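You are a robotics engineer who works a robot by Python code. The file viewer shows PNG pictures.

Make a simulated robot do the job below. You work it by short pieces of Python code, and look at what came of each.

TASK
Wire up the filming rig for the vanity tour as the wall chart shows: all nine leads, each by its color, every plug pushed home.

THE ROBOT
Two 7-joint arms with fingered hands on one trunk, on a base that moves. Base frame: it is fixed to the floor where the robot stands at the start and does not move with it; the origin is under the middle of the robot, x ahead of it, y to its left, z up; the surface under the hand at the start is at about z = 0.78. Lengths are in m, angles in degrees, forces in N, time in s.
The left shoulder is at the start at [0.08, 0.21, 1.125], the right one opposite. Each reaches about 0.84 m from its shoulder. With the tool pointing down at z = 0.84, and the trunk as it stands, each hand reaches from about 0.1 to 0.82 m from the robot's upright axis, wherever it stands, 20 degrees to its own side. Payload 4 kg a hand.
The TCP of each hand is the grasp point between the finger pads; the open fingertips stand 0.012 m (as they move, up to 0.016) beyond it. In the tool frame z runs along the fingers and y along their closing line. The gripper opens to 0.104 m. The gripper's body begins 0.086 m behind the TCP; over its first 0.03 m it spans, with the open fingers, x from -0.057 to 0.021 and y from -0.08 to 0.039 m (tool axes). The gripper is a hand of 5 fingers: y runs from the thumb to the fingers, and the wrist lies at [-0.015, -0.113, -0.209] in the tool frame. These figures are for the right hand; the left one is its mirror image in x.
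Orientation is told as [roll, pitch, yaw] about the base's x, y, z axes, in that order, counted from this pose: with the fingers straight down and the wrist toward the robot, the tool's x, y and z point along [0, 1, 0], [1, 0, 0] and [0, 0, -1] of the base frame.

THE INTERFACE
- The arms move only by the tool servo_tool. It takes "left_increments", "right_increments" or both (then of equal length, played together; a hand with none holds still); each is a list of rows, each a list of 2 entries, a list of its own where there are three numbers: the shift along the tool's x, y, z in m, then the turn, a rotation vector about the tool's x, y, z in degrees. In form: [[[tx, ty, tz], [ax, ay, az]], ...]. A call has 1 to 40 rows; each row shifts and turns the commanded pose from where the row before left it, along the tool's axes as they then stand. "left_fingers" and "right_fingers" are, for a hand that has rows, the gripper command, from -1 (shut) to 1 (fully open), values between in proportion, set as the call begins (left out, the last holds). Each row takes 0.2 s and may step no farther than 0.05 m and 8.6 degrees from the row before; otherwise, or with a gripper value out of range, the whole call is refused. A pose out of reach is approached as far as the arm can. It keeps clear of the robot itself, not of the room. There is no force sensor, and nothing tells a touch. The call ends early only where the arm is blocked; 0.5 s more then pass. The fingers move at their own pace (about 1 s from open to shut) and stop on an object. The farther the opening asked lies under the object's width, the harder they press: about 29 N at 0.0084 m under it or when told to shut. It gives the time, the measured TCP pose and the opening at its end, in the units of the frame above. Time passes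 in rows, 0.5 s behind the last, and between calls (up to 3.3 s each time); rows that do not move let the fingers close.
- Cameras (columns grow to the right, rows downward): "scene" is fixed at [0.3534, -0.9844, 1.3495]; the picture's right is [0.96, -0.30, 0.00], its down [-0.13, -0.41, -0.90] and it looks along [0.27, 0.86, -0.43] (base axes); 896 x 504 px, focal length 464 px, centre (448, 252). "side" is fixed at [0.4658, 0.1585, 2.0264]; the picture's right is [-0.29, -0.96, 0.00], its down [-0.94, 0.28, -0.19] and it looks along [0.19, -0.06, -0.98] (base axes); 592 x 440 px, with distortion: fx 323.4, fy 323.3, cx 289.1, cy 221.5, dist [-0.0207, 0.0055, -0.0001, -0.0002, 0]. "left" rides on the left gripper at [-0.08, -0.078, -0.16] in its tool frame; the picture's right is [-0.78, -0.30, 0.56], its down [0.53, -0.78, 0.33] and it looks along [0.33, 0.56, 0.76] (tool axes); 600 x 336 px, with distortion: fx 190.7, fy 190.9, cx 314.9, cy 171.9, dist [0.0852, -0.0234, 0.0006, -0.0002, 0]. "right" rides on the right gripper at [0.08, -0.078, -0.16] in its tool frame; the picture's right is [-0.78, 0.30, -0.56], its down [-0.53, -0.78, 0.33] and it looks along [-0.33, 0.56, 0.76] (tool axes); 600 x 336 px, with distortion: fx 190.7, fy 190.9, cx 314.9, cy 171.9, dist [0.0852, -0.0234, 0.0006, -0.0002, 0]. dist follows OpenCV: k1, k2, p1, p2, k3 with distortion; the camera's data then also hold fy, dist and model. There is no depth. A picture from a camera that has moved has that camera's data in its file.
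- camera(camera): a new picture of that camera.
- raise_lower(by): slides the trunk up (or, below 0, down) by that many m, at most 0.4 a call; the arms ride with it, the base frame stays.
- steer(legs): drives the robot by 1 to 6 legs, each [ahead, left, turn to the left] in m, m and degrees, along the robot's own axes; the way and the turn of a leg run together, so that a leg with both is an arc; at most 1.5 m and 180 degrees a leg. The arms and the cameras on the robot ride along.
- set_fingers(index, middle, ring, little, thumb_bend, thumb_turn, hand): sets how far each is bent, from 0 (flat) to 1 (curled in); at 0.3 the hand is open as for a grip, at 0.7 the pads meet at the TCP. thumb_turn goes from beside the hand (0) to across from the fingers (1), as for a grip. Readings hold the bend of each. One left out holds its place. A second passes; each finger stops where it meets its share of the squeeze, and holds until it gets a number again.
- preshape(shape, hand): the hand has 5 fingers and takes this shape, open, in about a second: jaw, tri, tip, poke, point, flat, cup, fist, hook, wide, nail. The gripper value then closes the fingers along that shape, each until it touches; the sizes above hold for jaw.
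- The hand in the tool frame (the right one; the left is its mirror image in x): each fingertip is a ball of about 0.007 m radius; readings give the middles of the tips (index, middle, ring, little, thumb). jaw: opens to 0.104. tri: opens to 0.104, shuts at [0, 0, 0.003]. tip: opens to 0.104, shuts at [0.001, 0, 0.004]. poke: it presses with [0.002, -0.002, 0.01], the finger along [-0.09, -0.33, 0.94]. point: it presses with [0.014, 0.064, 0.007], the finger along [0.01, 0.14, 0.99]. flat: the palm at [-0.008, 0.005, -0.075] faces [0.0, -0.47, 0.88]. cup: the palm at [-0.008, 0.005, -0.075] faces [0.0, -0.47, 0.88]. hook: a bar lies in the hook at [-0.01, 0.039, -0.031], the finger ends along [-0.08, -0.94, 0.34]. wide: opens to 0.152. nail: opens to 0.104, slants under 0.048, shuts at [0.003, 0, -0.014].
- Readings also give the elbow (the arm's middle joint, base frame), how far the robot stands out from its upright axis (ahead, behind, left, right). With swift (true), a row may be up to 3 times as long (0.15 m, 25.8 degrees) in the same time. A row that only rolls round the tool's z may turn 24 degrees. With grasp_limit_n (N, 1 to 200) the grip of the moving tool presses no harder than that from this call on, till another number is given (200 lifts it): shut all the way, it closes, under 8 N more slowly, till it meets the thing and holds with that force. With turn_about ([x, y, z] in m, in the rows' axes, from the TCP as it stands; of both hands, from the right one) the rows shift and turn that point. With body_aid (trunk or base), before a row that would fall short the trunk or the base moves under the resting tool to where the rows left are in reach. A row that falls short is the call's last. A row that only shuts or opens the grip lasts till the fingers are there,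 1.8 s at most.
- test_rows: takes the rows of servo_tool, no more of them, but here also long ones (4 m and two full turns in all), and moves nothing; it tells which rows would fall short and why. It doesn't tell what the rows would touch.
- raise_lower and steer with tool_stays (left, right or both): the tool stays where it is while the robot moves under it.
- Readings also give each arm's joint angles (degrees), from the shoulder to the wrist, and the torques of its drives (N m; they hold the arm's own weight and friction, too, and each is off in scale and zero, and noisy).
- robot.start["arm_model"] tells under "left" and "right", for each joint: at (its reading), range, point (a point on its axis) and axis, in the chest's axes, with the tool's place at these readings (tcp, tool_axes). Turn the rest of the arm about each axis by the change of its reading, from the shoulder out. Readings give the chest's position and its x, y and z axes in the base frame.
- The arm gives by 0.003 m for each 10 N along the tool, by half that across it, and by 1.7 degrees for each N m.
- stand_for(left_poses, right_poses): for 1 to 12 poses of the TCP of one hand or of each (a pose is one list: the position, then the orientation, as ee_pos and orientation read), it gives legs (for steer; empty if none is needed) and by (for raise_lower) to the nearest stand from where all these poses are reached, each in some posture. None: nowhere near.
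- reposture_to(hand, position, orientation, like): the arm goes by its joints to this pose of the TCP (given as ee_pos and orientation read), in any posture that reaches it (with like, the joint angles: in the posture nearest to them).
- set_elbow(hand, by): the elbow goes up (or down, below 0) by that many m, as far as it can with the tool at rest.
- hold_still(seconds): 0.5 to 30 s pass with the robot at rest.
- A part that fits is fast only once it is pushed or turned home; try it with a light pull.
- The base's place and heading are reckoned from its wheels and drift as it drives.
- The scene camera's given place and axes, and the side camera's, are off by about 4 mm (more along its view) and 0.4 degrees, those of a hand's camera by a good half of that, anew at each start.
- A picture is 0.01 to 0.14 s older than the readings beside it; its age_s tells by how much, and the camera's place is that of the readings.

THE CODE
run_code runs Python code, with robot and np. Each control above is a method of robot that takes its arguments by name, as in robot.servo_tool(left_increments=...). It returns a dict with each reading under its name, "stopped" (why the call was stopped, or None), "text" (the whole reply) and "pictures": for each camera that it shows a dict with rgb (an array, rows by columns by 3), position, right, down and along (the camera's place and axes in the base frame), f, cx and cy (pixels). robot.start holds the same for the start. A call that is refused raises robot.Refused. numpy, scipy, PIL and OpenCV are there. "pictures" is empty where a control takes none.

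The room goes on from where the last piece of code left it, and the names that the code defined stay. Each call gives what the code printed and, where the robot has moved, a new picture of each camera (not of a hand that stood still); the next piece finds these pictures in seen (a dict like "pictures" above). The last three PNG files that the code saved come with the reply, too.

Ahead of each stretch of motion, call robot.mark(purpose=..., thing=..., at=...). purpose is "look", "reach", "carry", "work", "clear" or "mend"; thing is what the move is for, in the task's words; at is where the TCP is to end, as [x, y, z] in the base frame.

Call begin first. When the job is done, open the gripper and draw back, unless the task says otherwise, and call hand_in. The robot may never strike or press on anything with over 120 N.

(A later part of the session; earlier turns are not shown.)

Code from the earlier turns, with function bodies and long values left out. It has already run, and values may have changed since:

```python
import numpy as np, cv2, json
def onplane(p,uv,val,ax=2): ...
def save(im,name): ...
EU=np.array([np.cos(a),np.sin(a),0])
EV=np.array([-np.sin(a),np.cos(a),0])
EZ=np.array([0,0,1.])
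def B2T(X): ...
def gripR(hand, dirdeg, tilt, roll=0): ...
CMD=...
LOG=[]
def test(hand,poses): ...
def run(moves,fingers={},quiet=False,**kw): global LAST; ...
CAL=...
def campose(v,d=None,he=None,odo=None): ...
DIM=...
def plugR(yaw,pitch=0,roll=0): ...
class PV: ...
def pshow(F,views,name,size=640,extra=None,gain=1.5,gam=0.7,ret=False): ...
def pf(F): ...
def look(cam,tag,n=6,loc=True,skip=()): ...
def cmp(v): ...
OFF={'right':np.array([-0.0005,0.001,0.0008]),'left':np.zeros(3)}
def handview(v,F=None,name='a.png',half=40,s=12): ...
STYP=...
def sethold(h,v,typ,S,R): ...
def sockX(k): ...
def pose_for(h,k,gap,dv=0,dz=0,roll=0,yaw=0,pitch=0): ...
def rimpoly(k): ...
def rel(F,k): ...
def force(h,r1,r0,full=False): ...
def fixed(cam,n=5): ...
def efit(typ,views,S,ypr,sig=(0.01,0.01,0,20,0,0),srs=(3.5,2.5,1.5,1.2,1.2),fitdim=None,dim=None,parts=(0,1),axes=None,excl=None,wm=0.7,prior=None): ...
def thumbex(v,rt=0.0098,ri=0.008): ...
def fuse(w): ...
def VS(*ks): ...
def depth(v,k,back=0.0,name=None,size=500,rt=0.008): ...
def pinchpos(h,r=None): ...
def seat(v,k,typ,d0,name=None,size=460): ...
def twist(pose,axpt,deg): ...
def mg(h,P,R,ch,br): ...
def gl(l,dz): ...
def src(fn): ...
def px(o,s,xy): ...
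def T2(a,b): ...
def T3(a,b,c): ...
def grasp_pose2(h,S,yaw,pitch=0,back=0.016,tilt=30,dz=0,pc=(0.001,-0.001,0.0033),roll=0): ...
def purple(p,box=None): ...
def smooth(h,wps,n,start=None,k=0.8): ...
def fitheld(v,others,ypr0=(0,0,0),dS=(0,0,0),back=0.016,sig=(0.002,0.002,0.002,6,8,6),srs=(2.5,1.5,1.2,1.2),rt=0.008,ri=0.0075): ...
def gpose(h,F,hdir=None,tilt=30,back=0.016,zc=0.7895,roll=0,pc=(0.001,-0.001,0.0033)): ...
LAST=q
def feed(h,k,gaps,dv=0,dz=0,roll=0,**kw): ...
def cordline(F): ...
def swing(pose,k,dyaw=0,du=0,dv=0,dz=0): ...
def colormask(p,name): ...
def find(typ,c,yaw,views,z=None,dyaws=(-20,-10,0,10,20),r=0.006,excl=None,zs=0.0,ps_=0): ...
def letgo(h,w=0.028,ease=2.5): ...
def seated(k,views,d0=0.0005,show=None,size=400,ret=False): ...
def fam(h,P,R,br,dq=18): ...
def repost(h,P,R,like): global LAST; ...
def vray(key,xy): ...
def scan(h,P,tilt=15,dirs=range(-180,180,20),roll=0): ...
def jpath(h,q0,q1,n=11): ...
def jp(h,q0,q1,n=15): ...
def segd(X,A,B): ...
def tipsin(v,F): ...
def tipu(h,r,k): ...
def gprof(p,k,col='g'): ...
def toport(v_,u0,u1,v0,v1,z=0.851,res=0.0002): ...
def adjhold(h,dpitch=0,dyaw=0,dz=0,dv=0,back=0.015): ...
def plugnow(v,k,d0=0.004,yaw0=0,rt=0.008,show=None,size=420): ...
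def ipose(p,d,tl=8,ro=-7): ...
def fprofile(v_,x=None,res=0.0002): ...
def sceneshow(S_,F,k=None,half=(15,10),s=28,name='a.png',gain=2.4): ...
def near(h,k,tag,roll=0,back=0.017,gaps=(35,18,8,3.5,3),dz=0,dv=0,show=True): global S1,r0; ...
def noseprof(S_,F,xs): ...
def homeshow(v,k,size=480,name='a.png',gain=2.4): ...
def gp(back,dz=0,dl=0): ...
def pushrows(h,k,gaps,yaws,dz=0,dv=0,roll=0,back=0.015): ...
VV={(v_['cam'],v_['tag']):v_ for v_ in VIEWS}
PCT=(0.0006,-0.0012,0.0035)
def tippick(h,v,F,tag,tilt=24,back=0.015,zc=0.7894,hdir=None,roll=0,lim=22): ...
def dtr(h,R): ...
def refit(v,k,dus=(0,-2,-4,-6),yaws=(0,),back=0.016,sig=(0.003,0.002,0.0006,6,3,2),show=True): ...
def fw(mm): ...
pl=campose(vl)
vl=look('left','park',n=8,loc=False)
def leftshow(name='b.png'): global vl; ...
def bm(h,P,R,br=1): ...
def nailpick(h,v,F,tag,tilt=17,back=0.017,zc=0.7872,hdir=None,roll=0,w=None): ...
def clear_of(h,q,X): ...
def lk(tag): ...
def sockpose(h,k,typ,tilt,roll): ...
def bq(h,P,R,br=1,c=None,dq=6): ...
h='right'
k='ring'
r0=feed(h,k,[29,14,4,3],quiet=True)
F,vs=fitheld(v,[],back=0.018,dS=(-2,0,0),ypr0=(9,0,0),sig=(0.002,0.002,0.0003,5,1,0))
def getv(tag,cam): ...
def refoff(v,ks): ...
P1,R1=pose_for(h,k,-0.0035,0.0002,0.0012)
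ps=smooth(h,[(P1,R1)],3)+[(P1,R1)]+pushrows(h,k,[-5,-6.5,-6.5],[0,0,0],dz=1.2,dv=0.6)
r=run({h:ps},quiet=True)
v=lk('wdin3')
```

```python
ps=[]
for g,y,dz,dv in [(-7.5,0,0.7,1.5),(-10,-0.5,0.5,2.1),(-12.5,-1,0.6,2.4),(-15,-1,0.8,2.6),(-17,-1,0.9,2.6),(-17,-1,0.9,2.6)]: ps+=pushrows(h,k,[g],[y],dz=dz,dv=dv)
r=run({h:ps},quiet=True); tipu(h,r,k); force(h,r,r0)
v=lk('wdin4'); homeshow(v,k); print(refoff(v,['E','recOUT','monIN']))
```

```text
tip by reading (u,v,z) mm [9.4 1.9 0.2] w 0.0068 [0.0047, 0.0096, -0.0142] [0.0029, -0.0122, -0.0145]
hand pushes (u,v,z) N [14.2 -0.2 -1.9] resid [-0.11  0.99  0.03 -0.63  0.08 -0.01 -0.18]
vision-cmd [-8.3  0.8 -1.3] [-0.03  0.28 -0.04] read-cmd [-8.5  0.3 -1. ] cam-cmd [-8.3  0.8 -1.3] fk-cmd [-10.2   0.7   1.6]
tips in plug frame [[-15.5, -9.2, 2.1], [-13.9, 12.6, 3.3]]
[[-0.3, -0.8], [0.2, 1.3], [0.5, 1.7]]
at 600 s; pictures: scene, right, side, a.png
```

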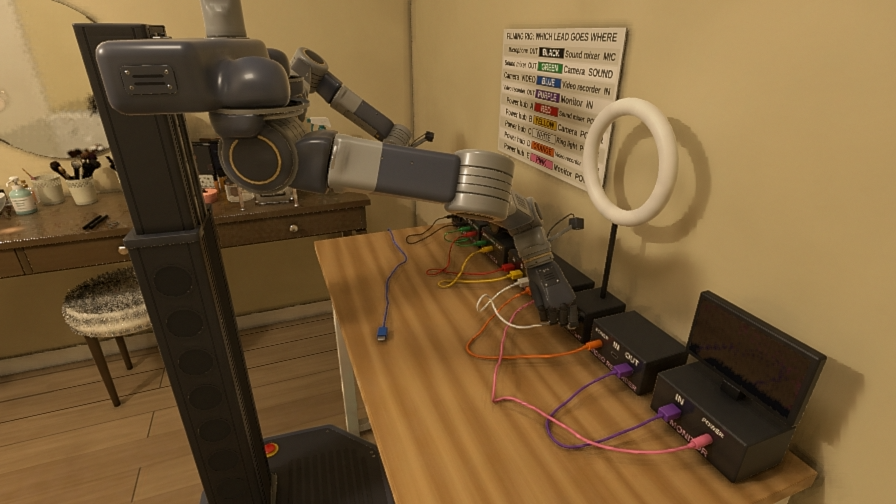

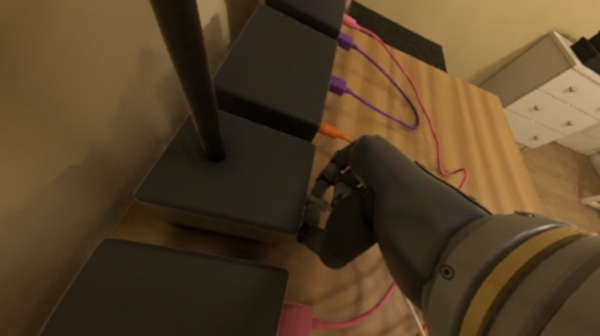

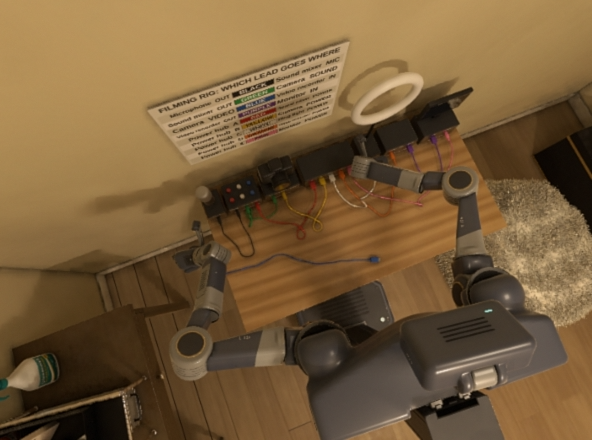

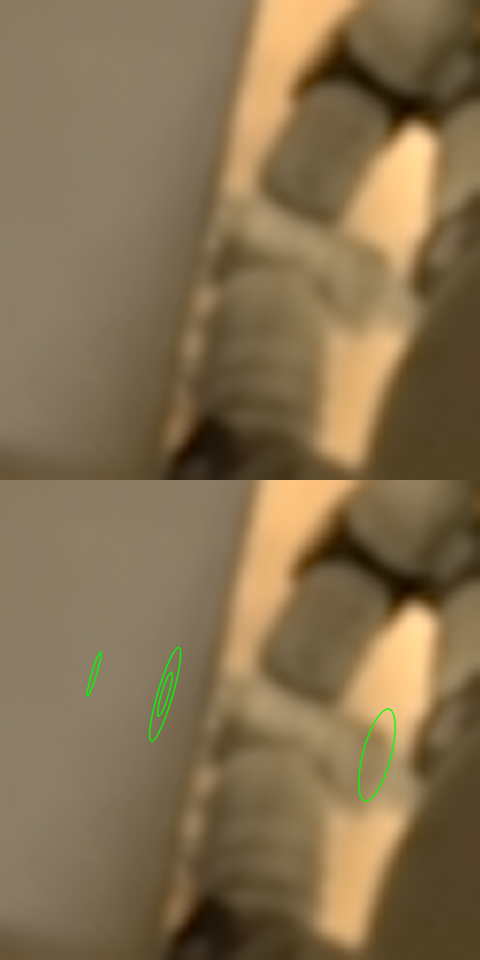

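```python
ps=[]
for g,y,dz,dv in [(-17.5,0.5,1.0,1.4),(-18.5,1.5,1.0,0.6),(-18.5,1.5,1.0,0.6),(-13,2,0.8,0),(-8,2.5,0.5,-0.8),(-4.5,2.5,0.3,-1.4),(-4.5,2.5,0.3,-1.4)]: ps+=pushrows(h,k,[g],[y],dz=dz,dv=dv)
r=run({h:ps},quiet=True); tipu(h,r,k); force(h,r,r0)
v=lk('wdpull'); homeshow(v,k); print(refoff(v,['E','recOUT','monIN']))
```

```text
tip by reading (u,v,z) mm [7.6 1.2 0.4] w 0.0063 [0.0047, 0.0096, -0.0142] [0.0029, -0.0122, -0.0145]
hand pushes (u,v,z) N [-7.1 -2.6 -0.1] resid [ 0.29  1.   -0.12 -0.02  0.1  -0.05 -0.03]
vision-cmd [ 2.4  3.2 -0.3] [-0.33 -0.06  0.2 ] read-cmd [ 2.1  2.9 -0.3] cam-cmd [ 2.4  3.2 -0.3] fk-cmd [0.9 3.3 0.5]
tips in plug frame [[-16.5, -11.6, 2.5], [-16.3, 10.3, 3.6]]
[[-0.1, -1.0], [-0.0, -0.1], [-0.0, 0.0]]
at 602 s; pictures: scene, right, side, a.png
```

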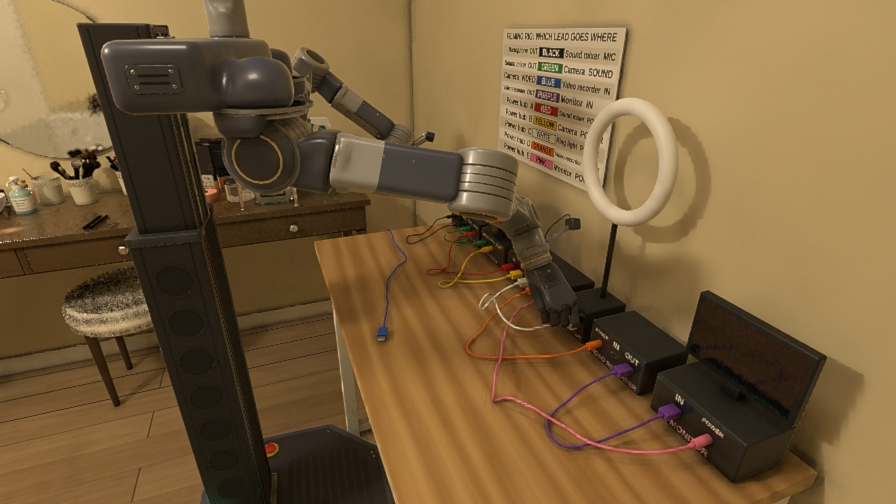

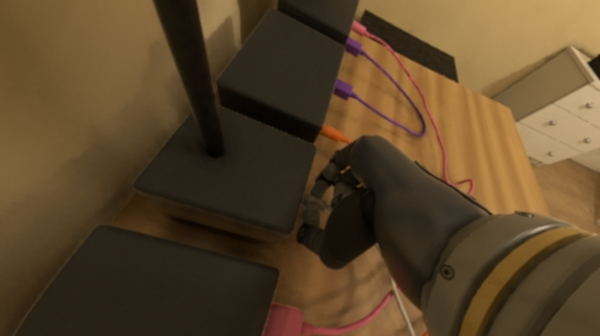

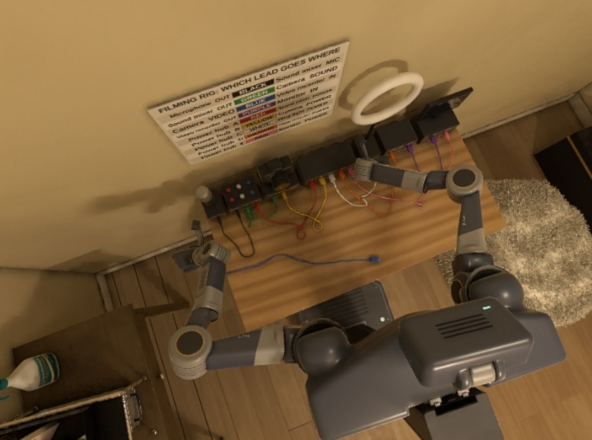

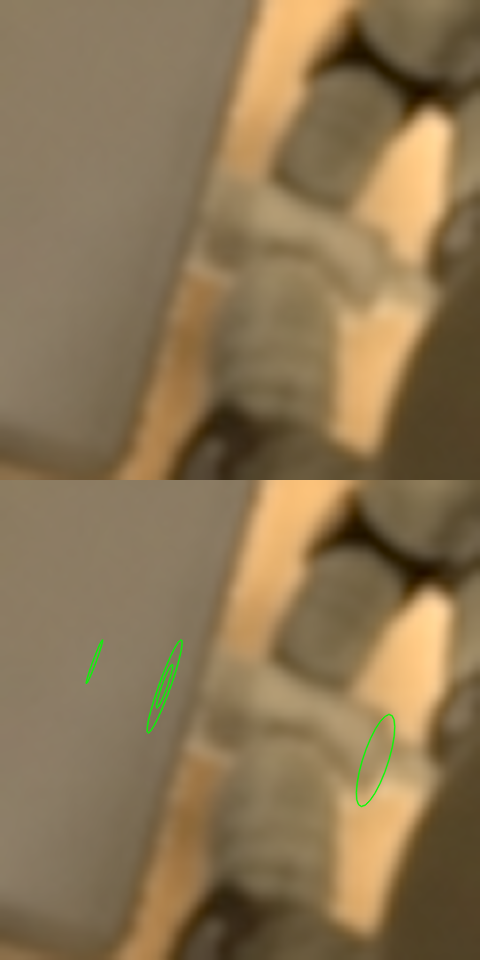

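```python
Pn,Rn=pushrows(h,k,[-8.5],[2.5],dz=0.5,dv=-0.5)[0]
Pw=np.array([0.745,-0.285,0.86])
robot.mark(purpose='clear',thing='white plug in the ring light',at=[float(x) for x in Pw])
r=run({h:[(Pn,Rn)]*3},{h:fw(21)},quiet=True)
r=run({h:smooth(h,[(Pn+[0,0,0.022]-0.005*EU,Rn),(Pw,gripR(h,-10,18,2))],6)})
r=robot.preshape(shape='tip',hand=h)
v=look(h,'wdaway',n=20); cmp(v); p=campose(v); S1=fixed('scene',20)
ims=[]
for kk in ('ring','recPOW'):
    Fi=dict(typ=STYP[kk],S=sockX(kk),R=plugR(CAL['ang'],0,0),dim=np.array(DIM[STYP[kk]]))
    ims.append(pshow(Fi,[(h,p),('scene',S1)],None,380,gain=2.2,ret=True)); seated(kk,[(h,p)])
save(np.hstack(ims),'a.png')
SID=fixed('side',16); vs=[('scene',S1),('side',SID)]
B1=find('hdmi',(0.456,-0.195),-103,vs,dyaws=(-8,0,8),r=0.004); pf(B1); pshow(B1,vs,'b.png',360,gain=1.6)
for t in (19,22,25): print(bq(h,*gpose(h,B1,tilt=t,back=0.015,zc=0.7894,pc=PCT)),bq(h,*sockpose(h,'recIN','hdmi',t,0)))
```

```text
right t 604.8 stop None pos [ 0.7428 -0.2832  0.8589] err mm [-2.2  1.8 -1.1] rot err [-0.2   0.04 -0.2 ] w 0.0214
   q [21.2, 85.2, -114.0, 82.5, -116.0, 96.4, -6.9] elbow [0.575, -0.4195, 1.1822] chest [0.2249, -0.0809, 1.1991] tips [0.0028, 0.0183, -0.0127] [0.0034, -0.019, -0.014]
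no labels
vision-cmd [-1.9  1.1 -1.2] [-0.16  0.13 -0.18] read-cmd [-2.2  1.8 -1.1] cam-cmd [-1.9  1.1 -1.2] fk-cmd [-3.4  0.8  0.5]
ring shoulder gap mm -0.9 +- 0.6 sc 0.48 tip-socket (u,v,z) mm [ 9.89 -0.23 -0.01] yaw,pitch,roll [-1.4 -2.9  0. ]
recPOW shoulder gap mm -1.2 +- 0.6 sc 0.23 tip-socket (u,v,z) mm [10.21 -0.07 -0.06] yaw,pitch,roll [-0.7 -0.5 -0. ]
hdmi S [ 0.4546 -0.1937  0.7866] ypr [-107.1    0.     0. ] dim [28.  19.1 11.   9.  14.1  4. ] sd [0.5  0.65 0.  ] [1.6 0.  0. ] 0.19
30 [22, 67, -114, 90, -77, 85, 92] 29 [36, 78, -114, 66, -134, 74, -38]
28 [19, 67, -114, 88, -75, 86, 94] 27 [35, 81, -120, 69, -133, 70, -32]
27 [17, 66, -114, 86, -74, 88, 95] 27 [37, 81, -120, 71, -137, 70, -28]
at 606 s; pictures: scene, right, side, a.png, b.png
```

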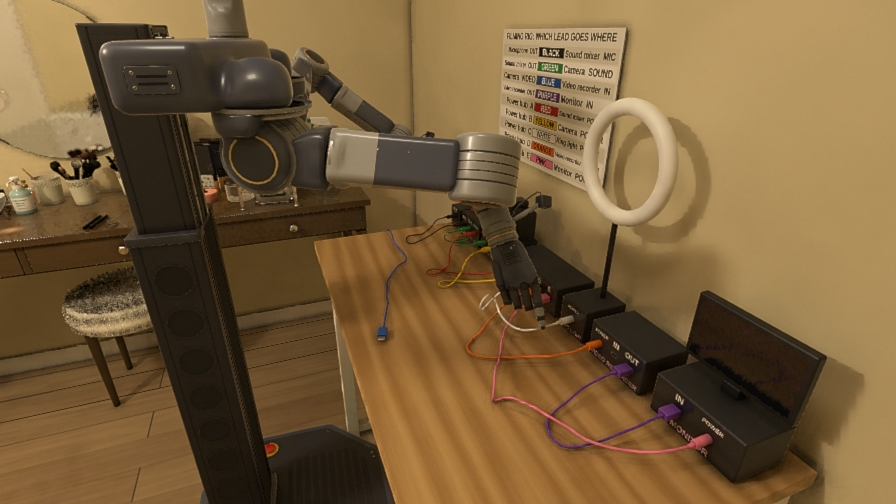

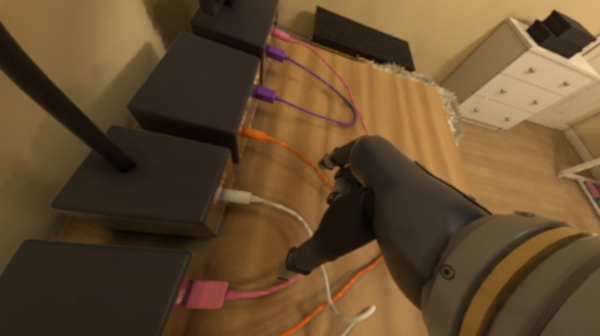

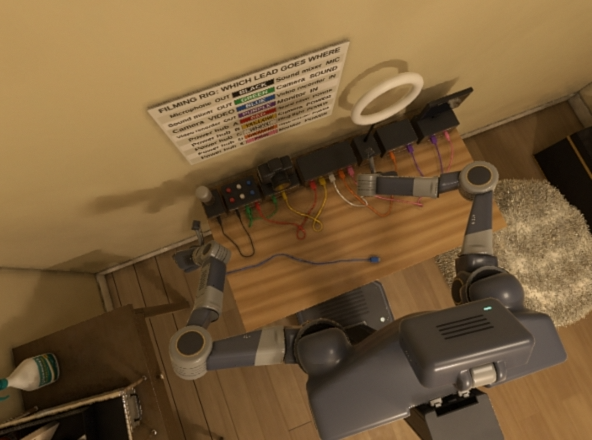

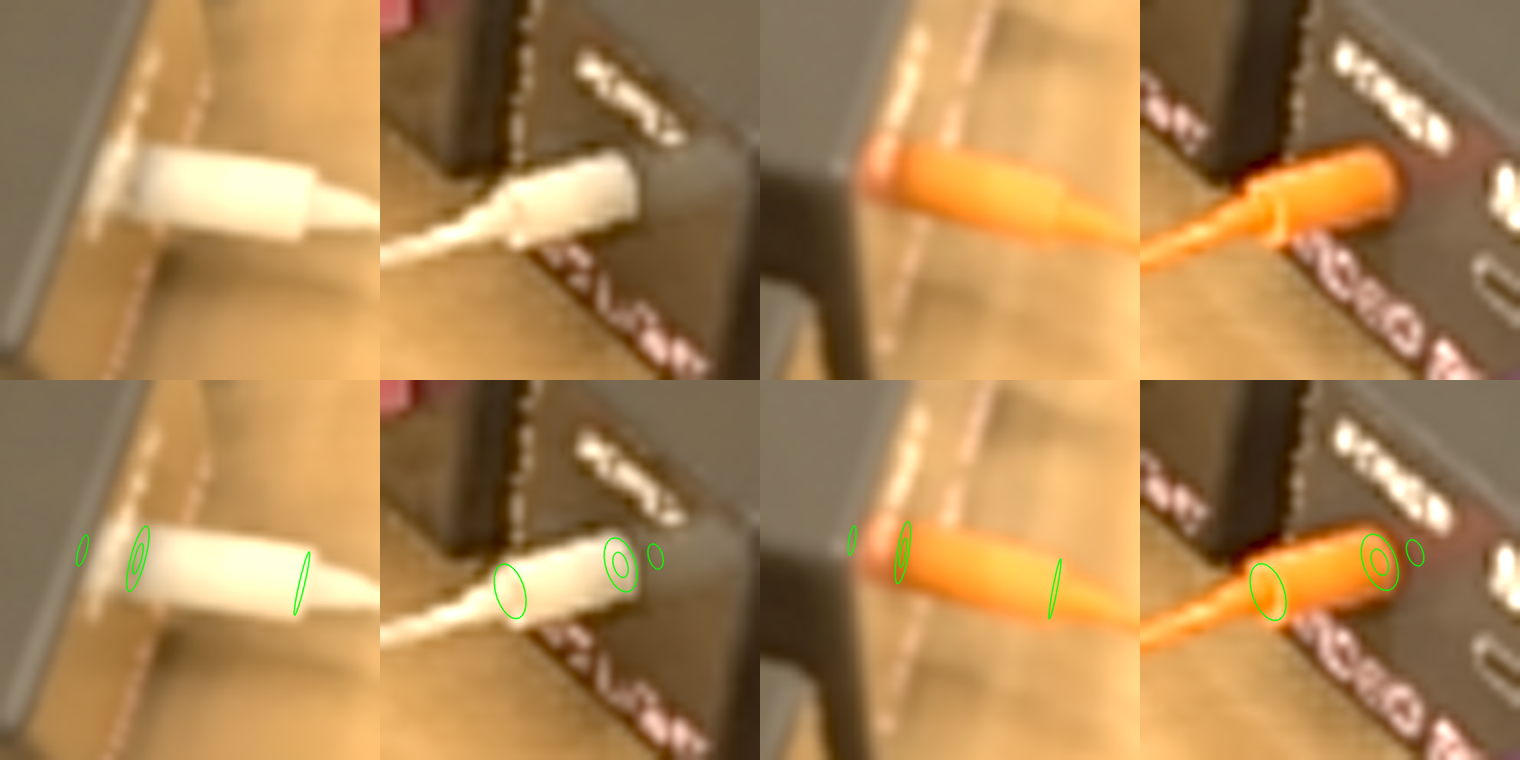

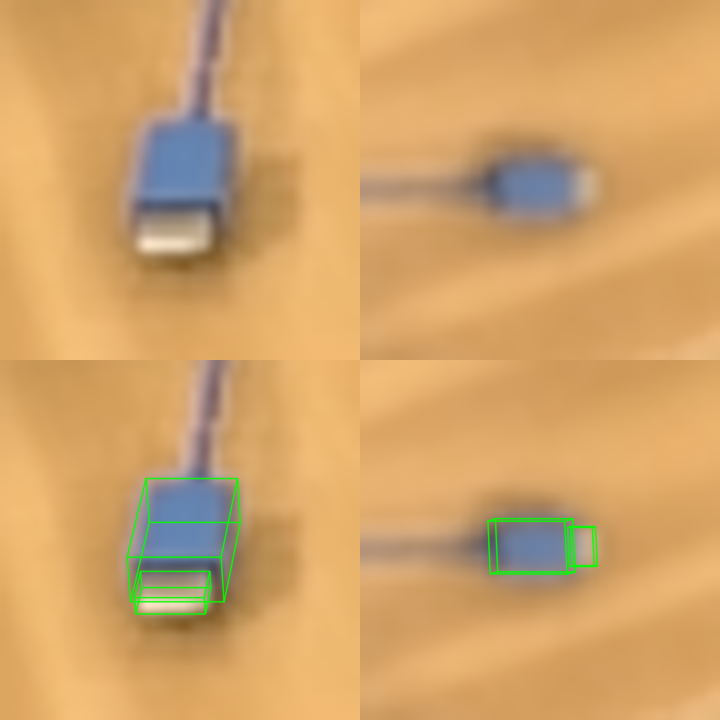

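```python
OFF[h]=np.array([-0.001,0.0,0.0]); k='recIN'
Pg,Rg=gpose(h,B1,tilt=23,back=0.0155,zc=0.7894,pc=PCT); Ph=Pg+[0,0,0.028]
ps=smooth(h,[([0.60,-0.245,0.868],gripR(h,-58,21,1)),([0.485,-0.19,0.84],gripR(h,-100,23,0)),(Ph,Rg)],14,k=0.55); t=test(h,ps+[(Pg,Rg)]); print(len(ps),t[:100])
if t.startswith('every'):
    robot.mark(purpose='reach',thing='blue lead, first plug',at=[float(x) for x in Pg])
    r=run({h:ps},{h:fw(34)})
    v=look(h,'b1h2',n=12); cmp(v); p=campose(v)
    F=find('hdmi',B1['S'][:2],B1['ypr'][0],[(h,p)],dyaws=(-6,0,6),r=0.003,excl={h:thumbex(v,0.008)}); pf(F); tipsin(v,F); handview(v,F,'a.png',45,6)
```

```text
18 every row is in reach
right fingertips at the last pose, as now bent (base frame): [[0.403, -0.16, 0
right t 609.8 stop None pos [ 0.4586 -0.1745  0.8215] err mm [-1.   2.2  1.1] rot err [-0.38  0.12 -0.3 ] w 0.0339
   q [16.1, 75.3, -117.1, 91.3, -66.4, 82.5, 95.5] elbow [0.5766, -0.3893, 1.1324] chest [0.2245, -0.0807, 1.1998] tips [0.0, 0.0241, 0.004] [-0.0003, -0.0254, 0.0024]
no labels
vision-cmd [-2.   1.1  0.8] [-0.38  0.15 -0.29] read-cmd [-1.   2.2  1.1] cam-cmd [-2.   1.1  0.8] fk-cmd [-2.2  0.4  0.7]
hdmi S [ 0.4522 -0.1942  0.7866] ypr [-107.    0.    0.] dim [28.  19.1 11.   9.  14.1  4. ] sd [0.19 0.15 0.  ] [0.8 0.  0. ] 0.18
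tips in plug frame [[-18.0, -24.5, 30.9], [-18.6, 25.0, 32.2]]
at 610 s; pictures: scene, right, side, a.png
```

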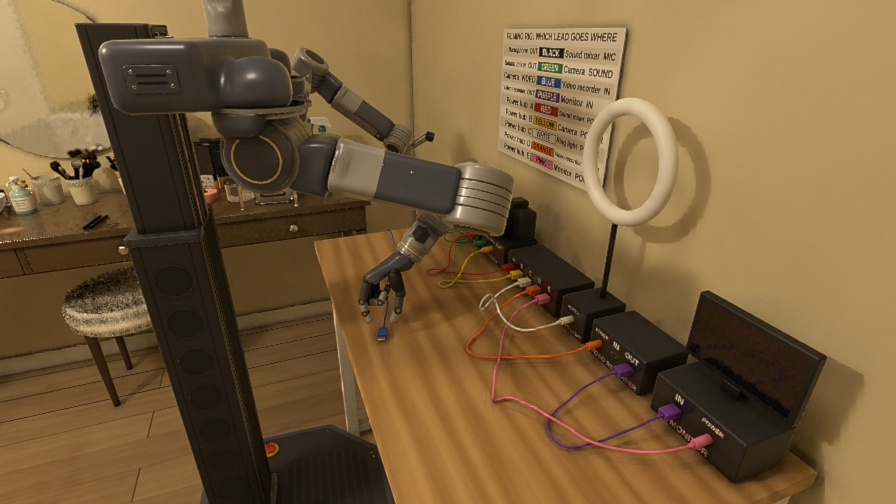

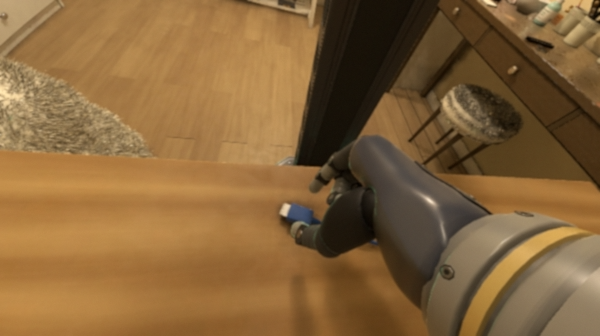

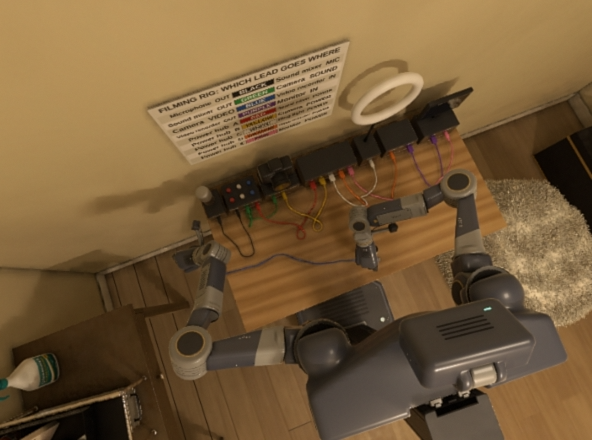

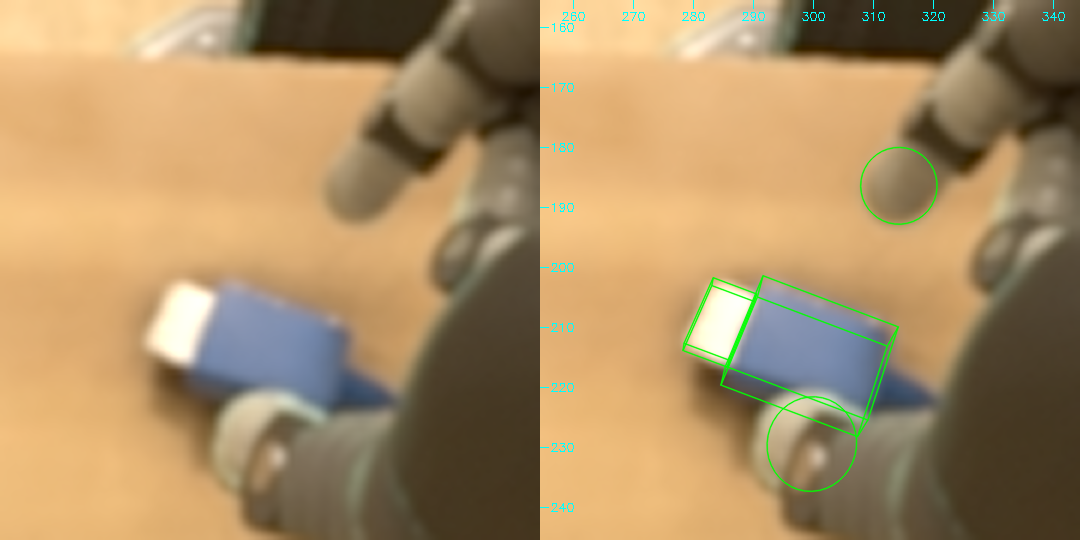

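```python
v,F=tippick(h,v,F,'b1g2',tilt=23,back=0.016,zc=0.7889)
def edgeshow(name='b.png'):
    global vl
    vl=look('left','edge',n=8,loc=False); im=vl['raw']['f32'][216:336,200:440]; save(cv2.resize(np.clip(255*(im/255*1.6)**0.8,0,255).astype(np.uint8),None,fx=4,fy=4,interpolation=cv2.INTER_CUBIC),name)
edgeshow()
pl=campose(vl); ray=onplane(pl,[311,299],0.64)[0]; print([np.round(onplane(pl,[311,299],z)[0],3) for z in (0.7,0.65,0.6,0.55)], onplane(pl,[272,330],0.785))
```

```text
step [-0.0021 -0.0008 -0.0293]
right t 611.9 stop None pos [ 0.4579 -0.1752  0.7931] err mm [0.4 2.2 2. ] rot err [-0.37 -0.2  -0.05] w 0.0063
   q [15.2, 72.5, -119.4, 88.4, -68.6, 80.2, 93.9] elbow [0.5756, -0.3845, 1.1173] chest [0.2247, -0.0805, 1.1991] tips [0.0009, 0.0113, 0.0049] [0.0012, -0.0197, 0.0044]
no labels
vision-cmd [-0.7  1.5  1.6] [-0.35 -0.24 -0.17] read-cmd [0.4 2.2 2. ] cam-cmd [-0.7  1.5  1.6] fk-cmd [-0.8  1.3  2.6]
hdmi S [ 0.4545 -0.1952  0.7866] ypr [-107.8    0.     0. ] dim [28.  19.1 11.   9.  14.1  4. ] sd [0.18 0.14 0.  ] [0.8 0.  0. ] 0.21
tips in plug frame [[-16.2, -14.9, 1.9], [-16.4, 16.0, 2.7]]
Traceback (most recent call last):
  File "code320", line 6, in <module>
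    pl=campose(vl); ray=onplane(pl,[311,299],0.64)[0]; print([np.round(onplane(pl,[311,299],z)[0],3) for z in (0.7,0.65,0.6,0.55)], onplane(pl,[272,330],0.785))
                                                                       ~~~~~~~^^^^^^^^^^^^^^^^
  File "code2", line 25, in onplane
    v=ray(p,uv); t=(val-p['position'][ax])/v[:,ax]; return p['position']+v*t[:,None]
TypeError: 'numpy.ndarray' object is not callable
at 612 s; pictures: scene, right, side, a.png, b.png
```

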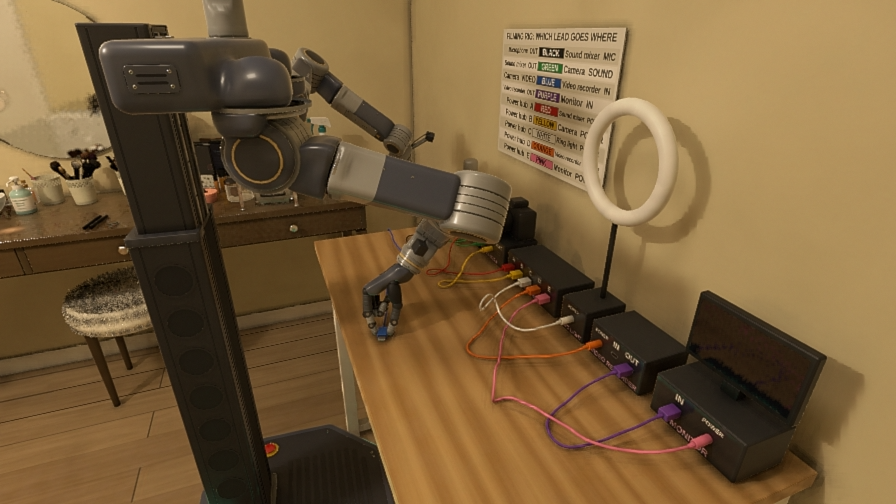

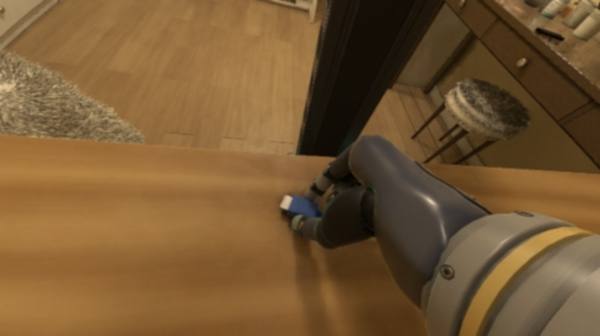

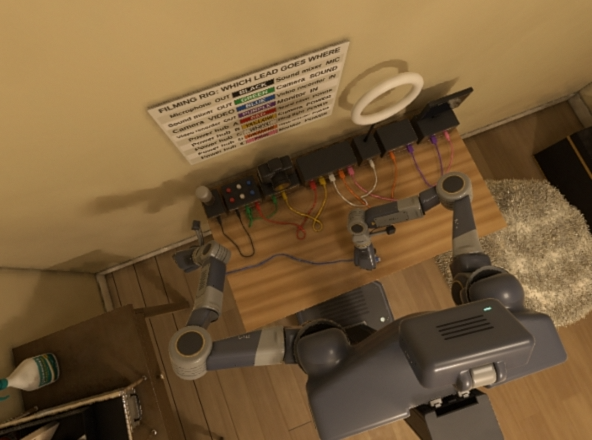

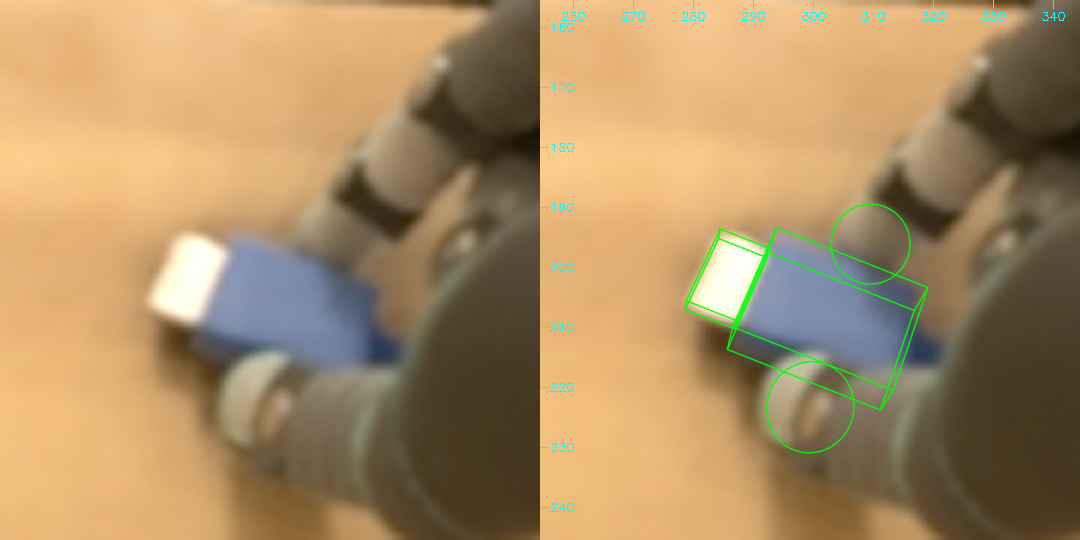

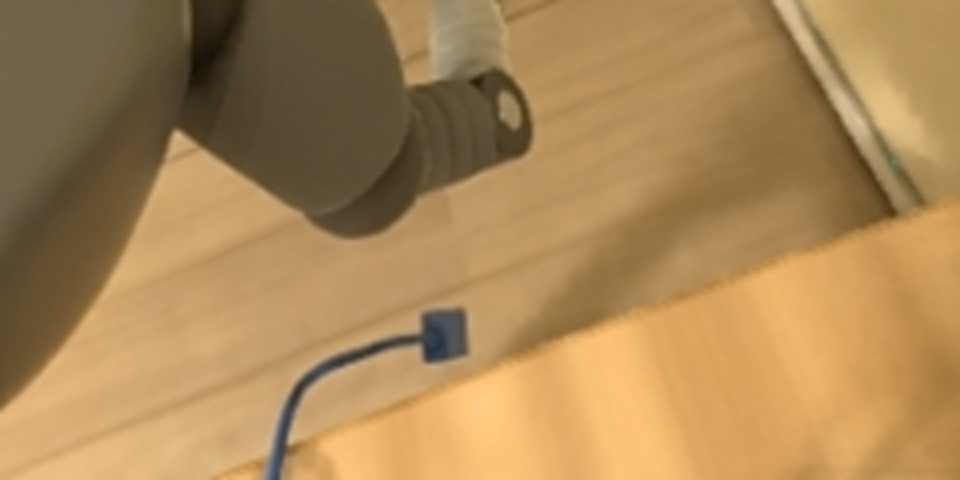

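```python
import linecache
L=linecache.getlines('code2')
import ast
txt=''.join(L); node=[n for n in ast.parse(txt).body if isinstance(n,ast.FunctionDef) and n.name=='ray'][0]
exec(ast.get_source_segment(txt,node),globals())
print([np.round(onplane(pl,[311,299],z)[0],3) for z in (0.7,0.65,0.6,0.55)], onplane(pl,[269,330],0.785))
v=look(h,'b1g3',n=8,loc=False); print(v['read']['right_width'],v['read']['right_fingertips'],v['read'].get('right_finger_bends'),[kk for kk in v['read'] if kk.startswith('right')])
handview(v,F,'a.png',45,6)
```

```text
[array([0.605, 0.397, 0.7  ]), array([0.59 , 0.398, 0.65 ]), array([0.574, 0.4  , 0.6  ]), array([0.559, 0.401, 0.55 ])] [[0.5744 0.3774 0.785 ]]
0.0063 [[0.0009, 0.0113, 0.0049], [-0.0097, -0.0038, -0.0477], [-0.0262, -0.0074, -0.0549], [-0.037, -0.0081, -0.0608], [0.0012, -0.0197, 0.0044]] None ['right_ee_pos', 'right_orientation', 'right_width', 'right_shape', 'right_bend', 'right_fingertips', 'right_joint angles', 'right_joint torques', 'right_elbow', "right joints allow a turn about the tool's z of"]
at 612 s; pictures: a.png
```

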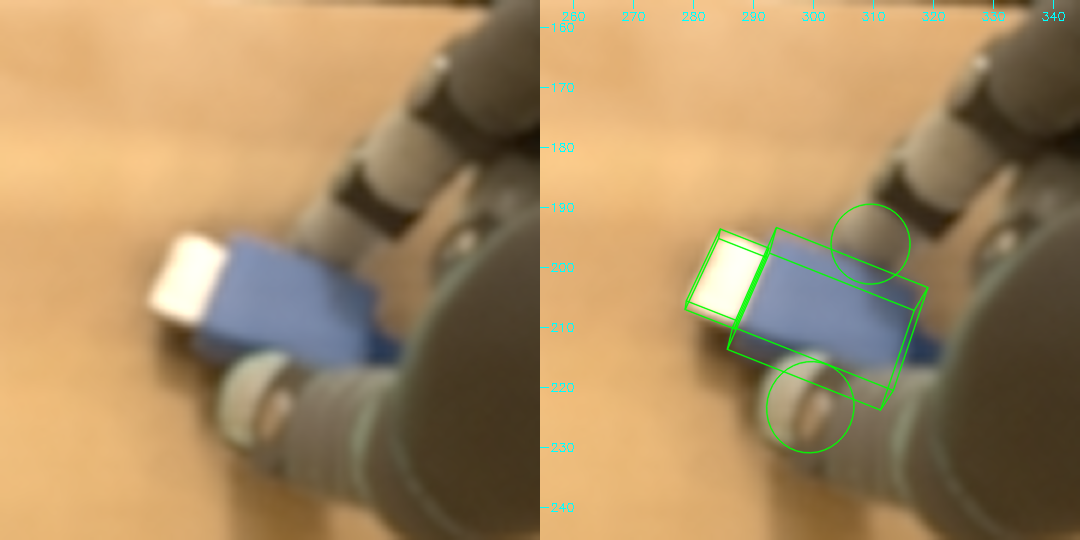

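```python
for c,r_ in LOG[-60:]:
    if r_.get('right_shape')=='tip' and r_['right_width']<0.02: print(r_['clock'],r_['right_width'],r_['right_bend'],r_['right_fingertips'][0],r_['right_fingertips'][4])
print(LAST['text'][:1500])
```

```text
537.0 0.0115 [0.63, 0.98, 1.0, 1.0, 0.66, 1.0] [0.001, 0.0141, 0.0031] [0.0, -0.0134, 0.0029]
541.0 0.0137 [0.64, 1.0, 1.0, 1.0, 0.65, 1.0] [-0.0002, 0.0138, 0.0045] [0.0004, -0.0151, 0.003]
542.2 0.0137 [0.64, 1.0, 1.0, 1.0, 0.65, 1.0] [-0.0002, 0.0138, 0.0045] [0.0004, -0.0151, 0.003]
543.7 0.0121 [0.64, 1.0, 1.0, 1.0, 0.67, 1.0] [0.0019, 0.0156, 0.0041] [-0.0021, -0.0124, 0.0032]
545.5 0.0121 [0.64, 1.0, 1.0, 1.0, 0.66, 1.0] [0.0001, 0.0145, 0.0035] [-0.0019, -0.0134, 0.0034]
546.5 0.0129 [0.66, 1.0, 1.0, 1.0, 0.66, 1.0] [0.0005, 0.0125, 0.0029] [0.004, -0.0141, 0.002]
547.0 0.0128 [0.66, 1.0, 1.0, 1.0, 0.66, 1.0] [0.0005, 0.0125, 0.0029] [0.0033, -0.0138, 0.0036]
559.4 0.0158 [0.65, 0.97, 0.99, 1.0, 0.63, 1.0] [0.0023, 0.0124, 0.0035] [0.0014, -0.0159, 0.0034]
565.7 0.0164 [0.66, 1.0, 1.0, 1.0, 0.63, 1.0] [0.0023, 0.0124, 0.0035] [0.0014, -0.0159, 0.0034]
566.7 0.0164 [0.66, 1.0, 1.0, 1.0, 0.63, 1.0] [0.0023, 0.0124, 0.0035] [0.0014, -0.0159, 0.0034]
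568.3 0.0155 [0.66, 1.0, 1.0, 1.0, 0.63, 1.0] [0.0023, 0.0124, 0.0035] [-0.0011, -0.015, 0.0013]
569.8 0.0147 [0.65, 1.0, 1.0, 1.0, 0.63, 1.0] [0.0023, 0.0124, 0.0035] [-0.0009, -0.0145, 0.0015]
570.6 0.0147 [0.66, 1.0, 1.0, 1.0, 0.63, 1.0] [0.0012, 0.0131, 0.0028] [0.002, -0.015, 0.0025]
611.9 0.0063 [0.64, 0.93, 0.95, 0.96, 0.66, 1.0] [0.0009, 0.0113, 0.0049] [0.0012, -0.0197, 0.0044]
clock: 611.9
left_ee_pos: [0.6801, 0.4611, 0.8789]
left_orientation: [-18.9, -0.1, 95.1]
left_width: 0.0192
left_shape: nail
left_bend: [0.72, 0.93, 0.95, 0.96, 0.5, 1.0]
left_fingertips: [[-0.0019, 0.0163, -0.0128], [0.008, -0.0039, -0.0481], [0.0249, -0.0069, -0.0547], [0.0356, -0.0078, -0.0608], [-0.002, -0.0171, -0.0153]]
left_joint angles: [71.8, 98.7, -127.1, 91.4, -129.2, 60.3, -37.0]
left_joint torques: [0.27, 14.48, 3.62, -0.5, -0.74, 0.43, 0.16]
left_elbow: [0.3778, 0.4108, 1.2564]
right_ee_pos: [0.4579, -0.1752, 0.7931]
right_orientation: [23.3, 0.3, 162.9]
right_width: 0.0063
right_shape: tip
right_bend: [0.64, 0.93, 0.95, 0.96, 0.66, 1.0]
right_fingertips: [[0.0009, 0.0113, 0.0049], [-0.0097, -0.0038, -0.0477], [-0.0262, -0.0074, -0.0549], [-0.037, -0.0081, -0.0608], [0.0012, -0.0197, 0.0044]]
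right_joint angles: [15.2, 72.5, -119.4, 88.4, -68.6, 80.2, 93.9]
right_joint torques: [-0.67, 8.16, 2.09, 2.17, 0.54, -0.12, -0.08]
right_elbow: [0.5756, -0.3845, 1.1173]
right joints allow a turn about the tool's z of: [100.0, -280.0]
trunk travel left (down, up): [-0.575, 0.265]
robot x, y, heading: [0.2234, -0.083, -0.2]
stands out: [0.468, 0.27, 0.603, 0.37]
chest position: [0.2247, -0.0805, 1.1991]
chest axes: [[1.0, -0.0015, -0.0024], [0.0015, 1.0, -0.0015], [0.0024, 0.0015, 1.0]]
at 612 s; pictures: none, as the robot has not moved
```

```python
P0c,R0c=CMD[h]; OFF[h]=np.array([-0.0008,0.0008,-0.0004])
PS,RS=pose_for(h,k,0.035)
robot.mark(purpose='carry',thing='blue lead, first plug to the recorder IN socket',at=[float(x) for x in PS])
r=run({h:[(P0c+[0,0,z],R0c) for z in (0.0015,0.003,0.006,0.012)]},{h:-1},grasp_limit_n=22); print(r['right_bend'])
v=lk('b1l')
F,vs=fitheld(v,[],back=0.016,sig=(0.003,0.003,0.001,6,4,4)); pf(F); tipsin(v,F); handview(v,F,'a.png',45,6)
S1=fixed('scene',16); sceneshow(S1,F,None,name='b.png',s=18,gain=1.8,half=(26,20))
```

```text
right t 613.2 stop None pos [ 0.4574 -0.1781  0.8022] err mm [-0.1 -0.7 -0.9] rot err [-0.19  0.06 -0.25] w 0.0103
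   q [15.9, 73.5, -118.9, 89.8, -67.7, 80.8, 94.2] elbow [0.5757, -0.3866, 1.1234] chest [0.2246, -0.0808, 1.1991] tips [0.0012, 0.0126, 0.0043] [0.0014, -0.0155, 0.0032]
[0.65, 1.0, 1.0, 1.0, 0.65, 1.0]
vision-cmd [-1.5 -0.2 -0.8] [-0.24  0.07 -0.26] read-cmd [-0.1 -0.7 -0.9] cam-cmd [-1.5 -0.2 -0.8] fk-cmd [-2.6 -0.3 -0.2]
hdmi S [ 0.4518 -0.196   0.796 ] ypr [-109.1   -0.6   -0.2] dim [28.  19.1 11.   9.  14.1  4. ] sd [0.46 0.22 0.94] [1.2 2.3 3.6] 0.22
tips in plug frame [[-15.6, -14.5, 2.7], [-16.7, 13.5, 3.8]]
at 613 s; pictures: scene, right, side, a.png, b.png
```

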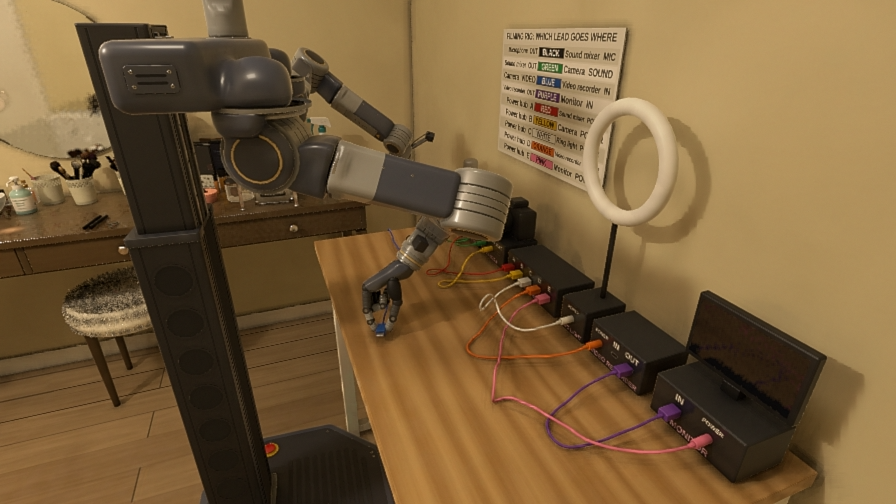

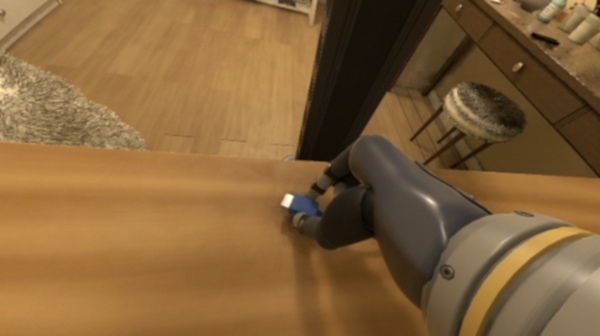

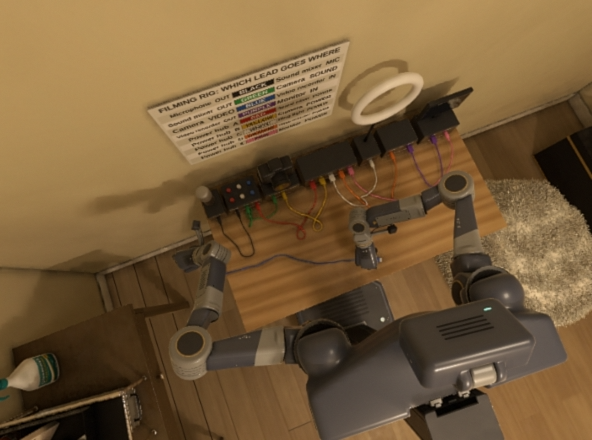

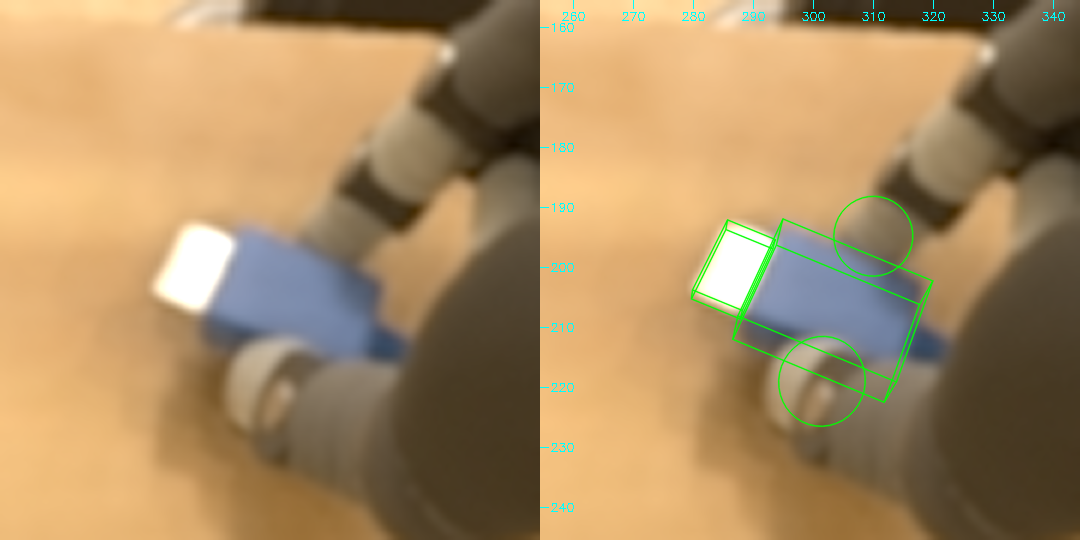

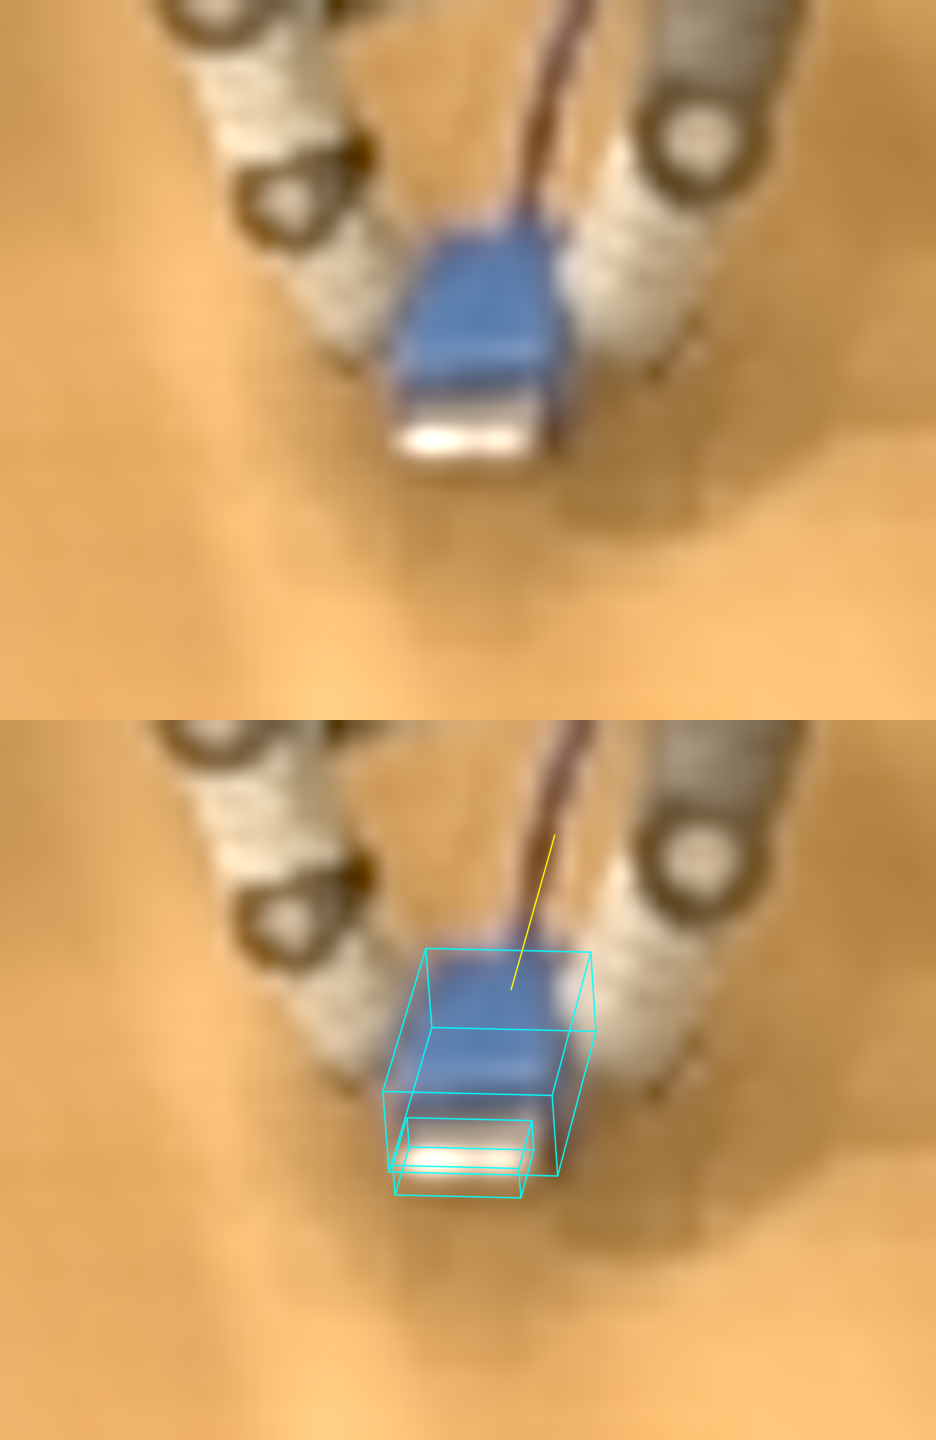

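```python
sethold(h,v,'hdmi',F['S'],F['R'])
ps=smooth(h,[([0.462,-0.25,0.815],gripR(h,-102,23,0)),([0.47,-0.335,0.818],gripR(h,-95,23,0))],9,k=0.7); print(len(ps),test(h,ps)[:60])
r=run({h:ps}); edgeshow()
```

```text
9 every row is in reach
right fingertips at the last pose, as 
right t 615.3 stop None pos [ 0.4699 -0.3337  0.8179] err mm [-0.1  1.3 -0.1] rot err [-0.21 -0.08 -0.1 ] w 0.0103
   q [37.4, 83.3, -129.4, 101.0, -76.1, 85.2, 72.9] elbow [0.5293, -0.4892, 1.18] chest [0.225, -0.0816, 1.2009] tips [0.0012, 0.0126, 0.0043] [0.0007, -0.0155, 0.0024]
at 616 s; pictures: scene, right, side, b.png
```

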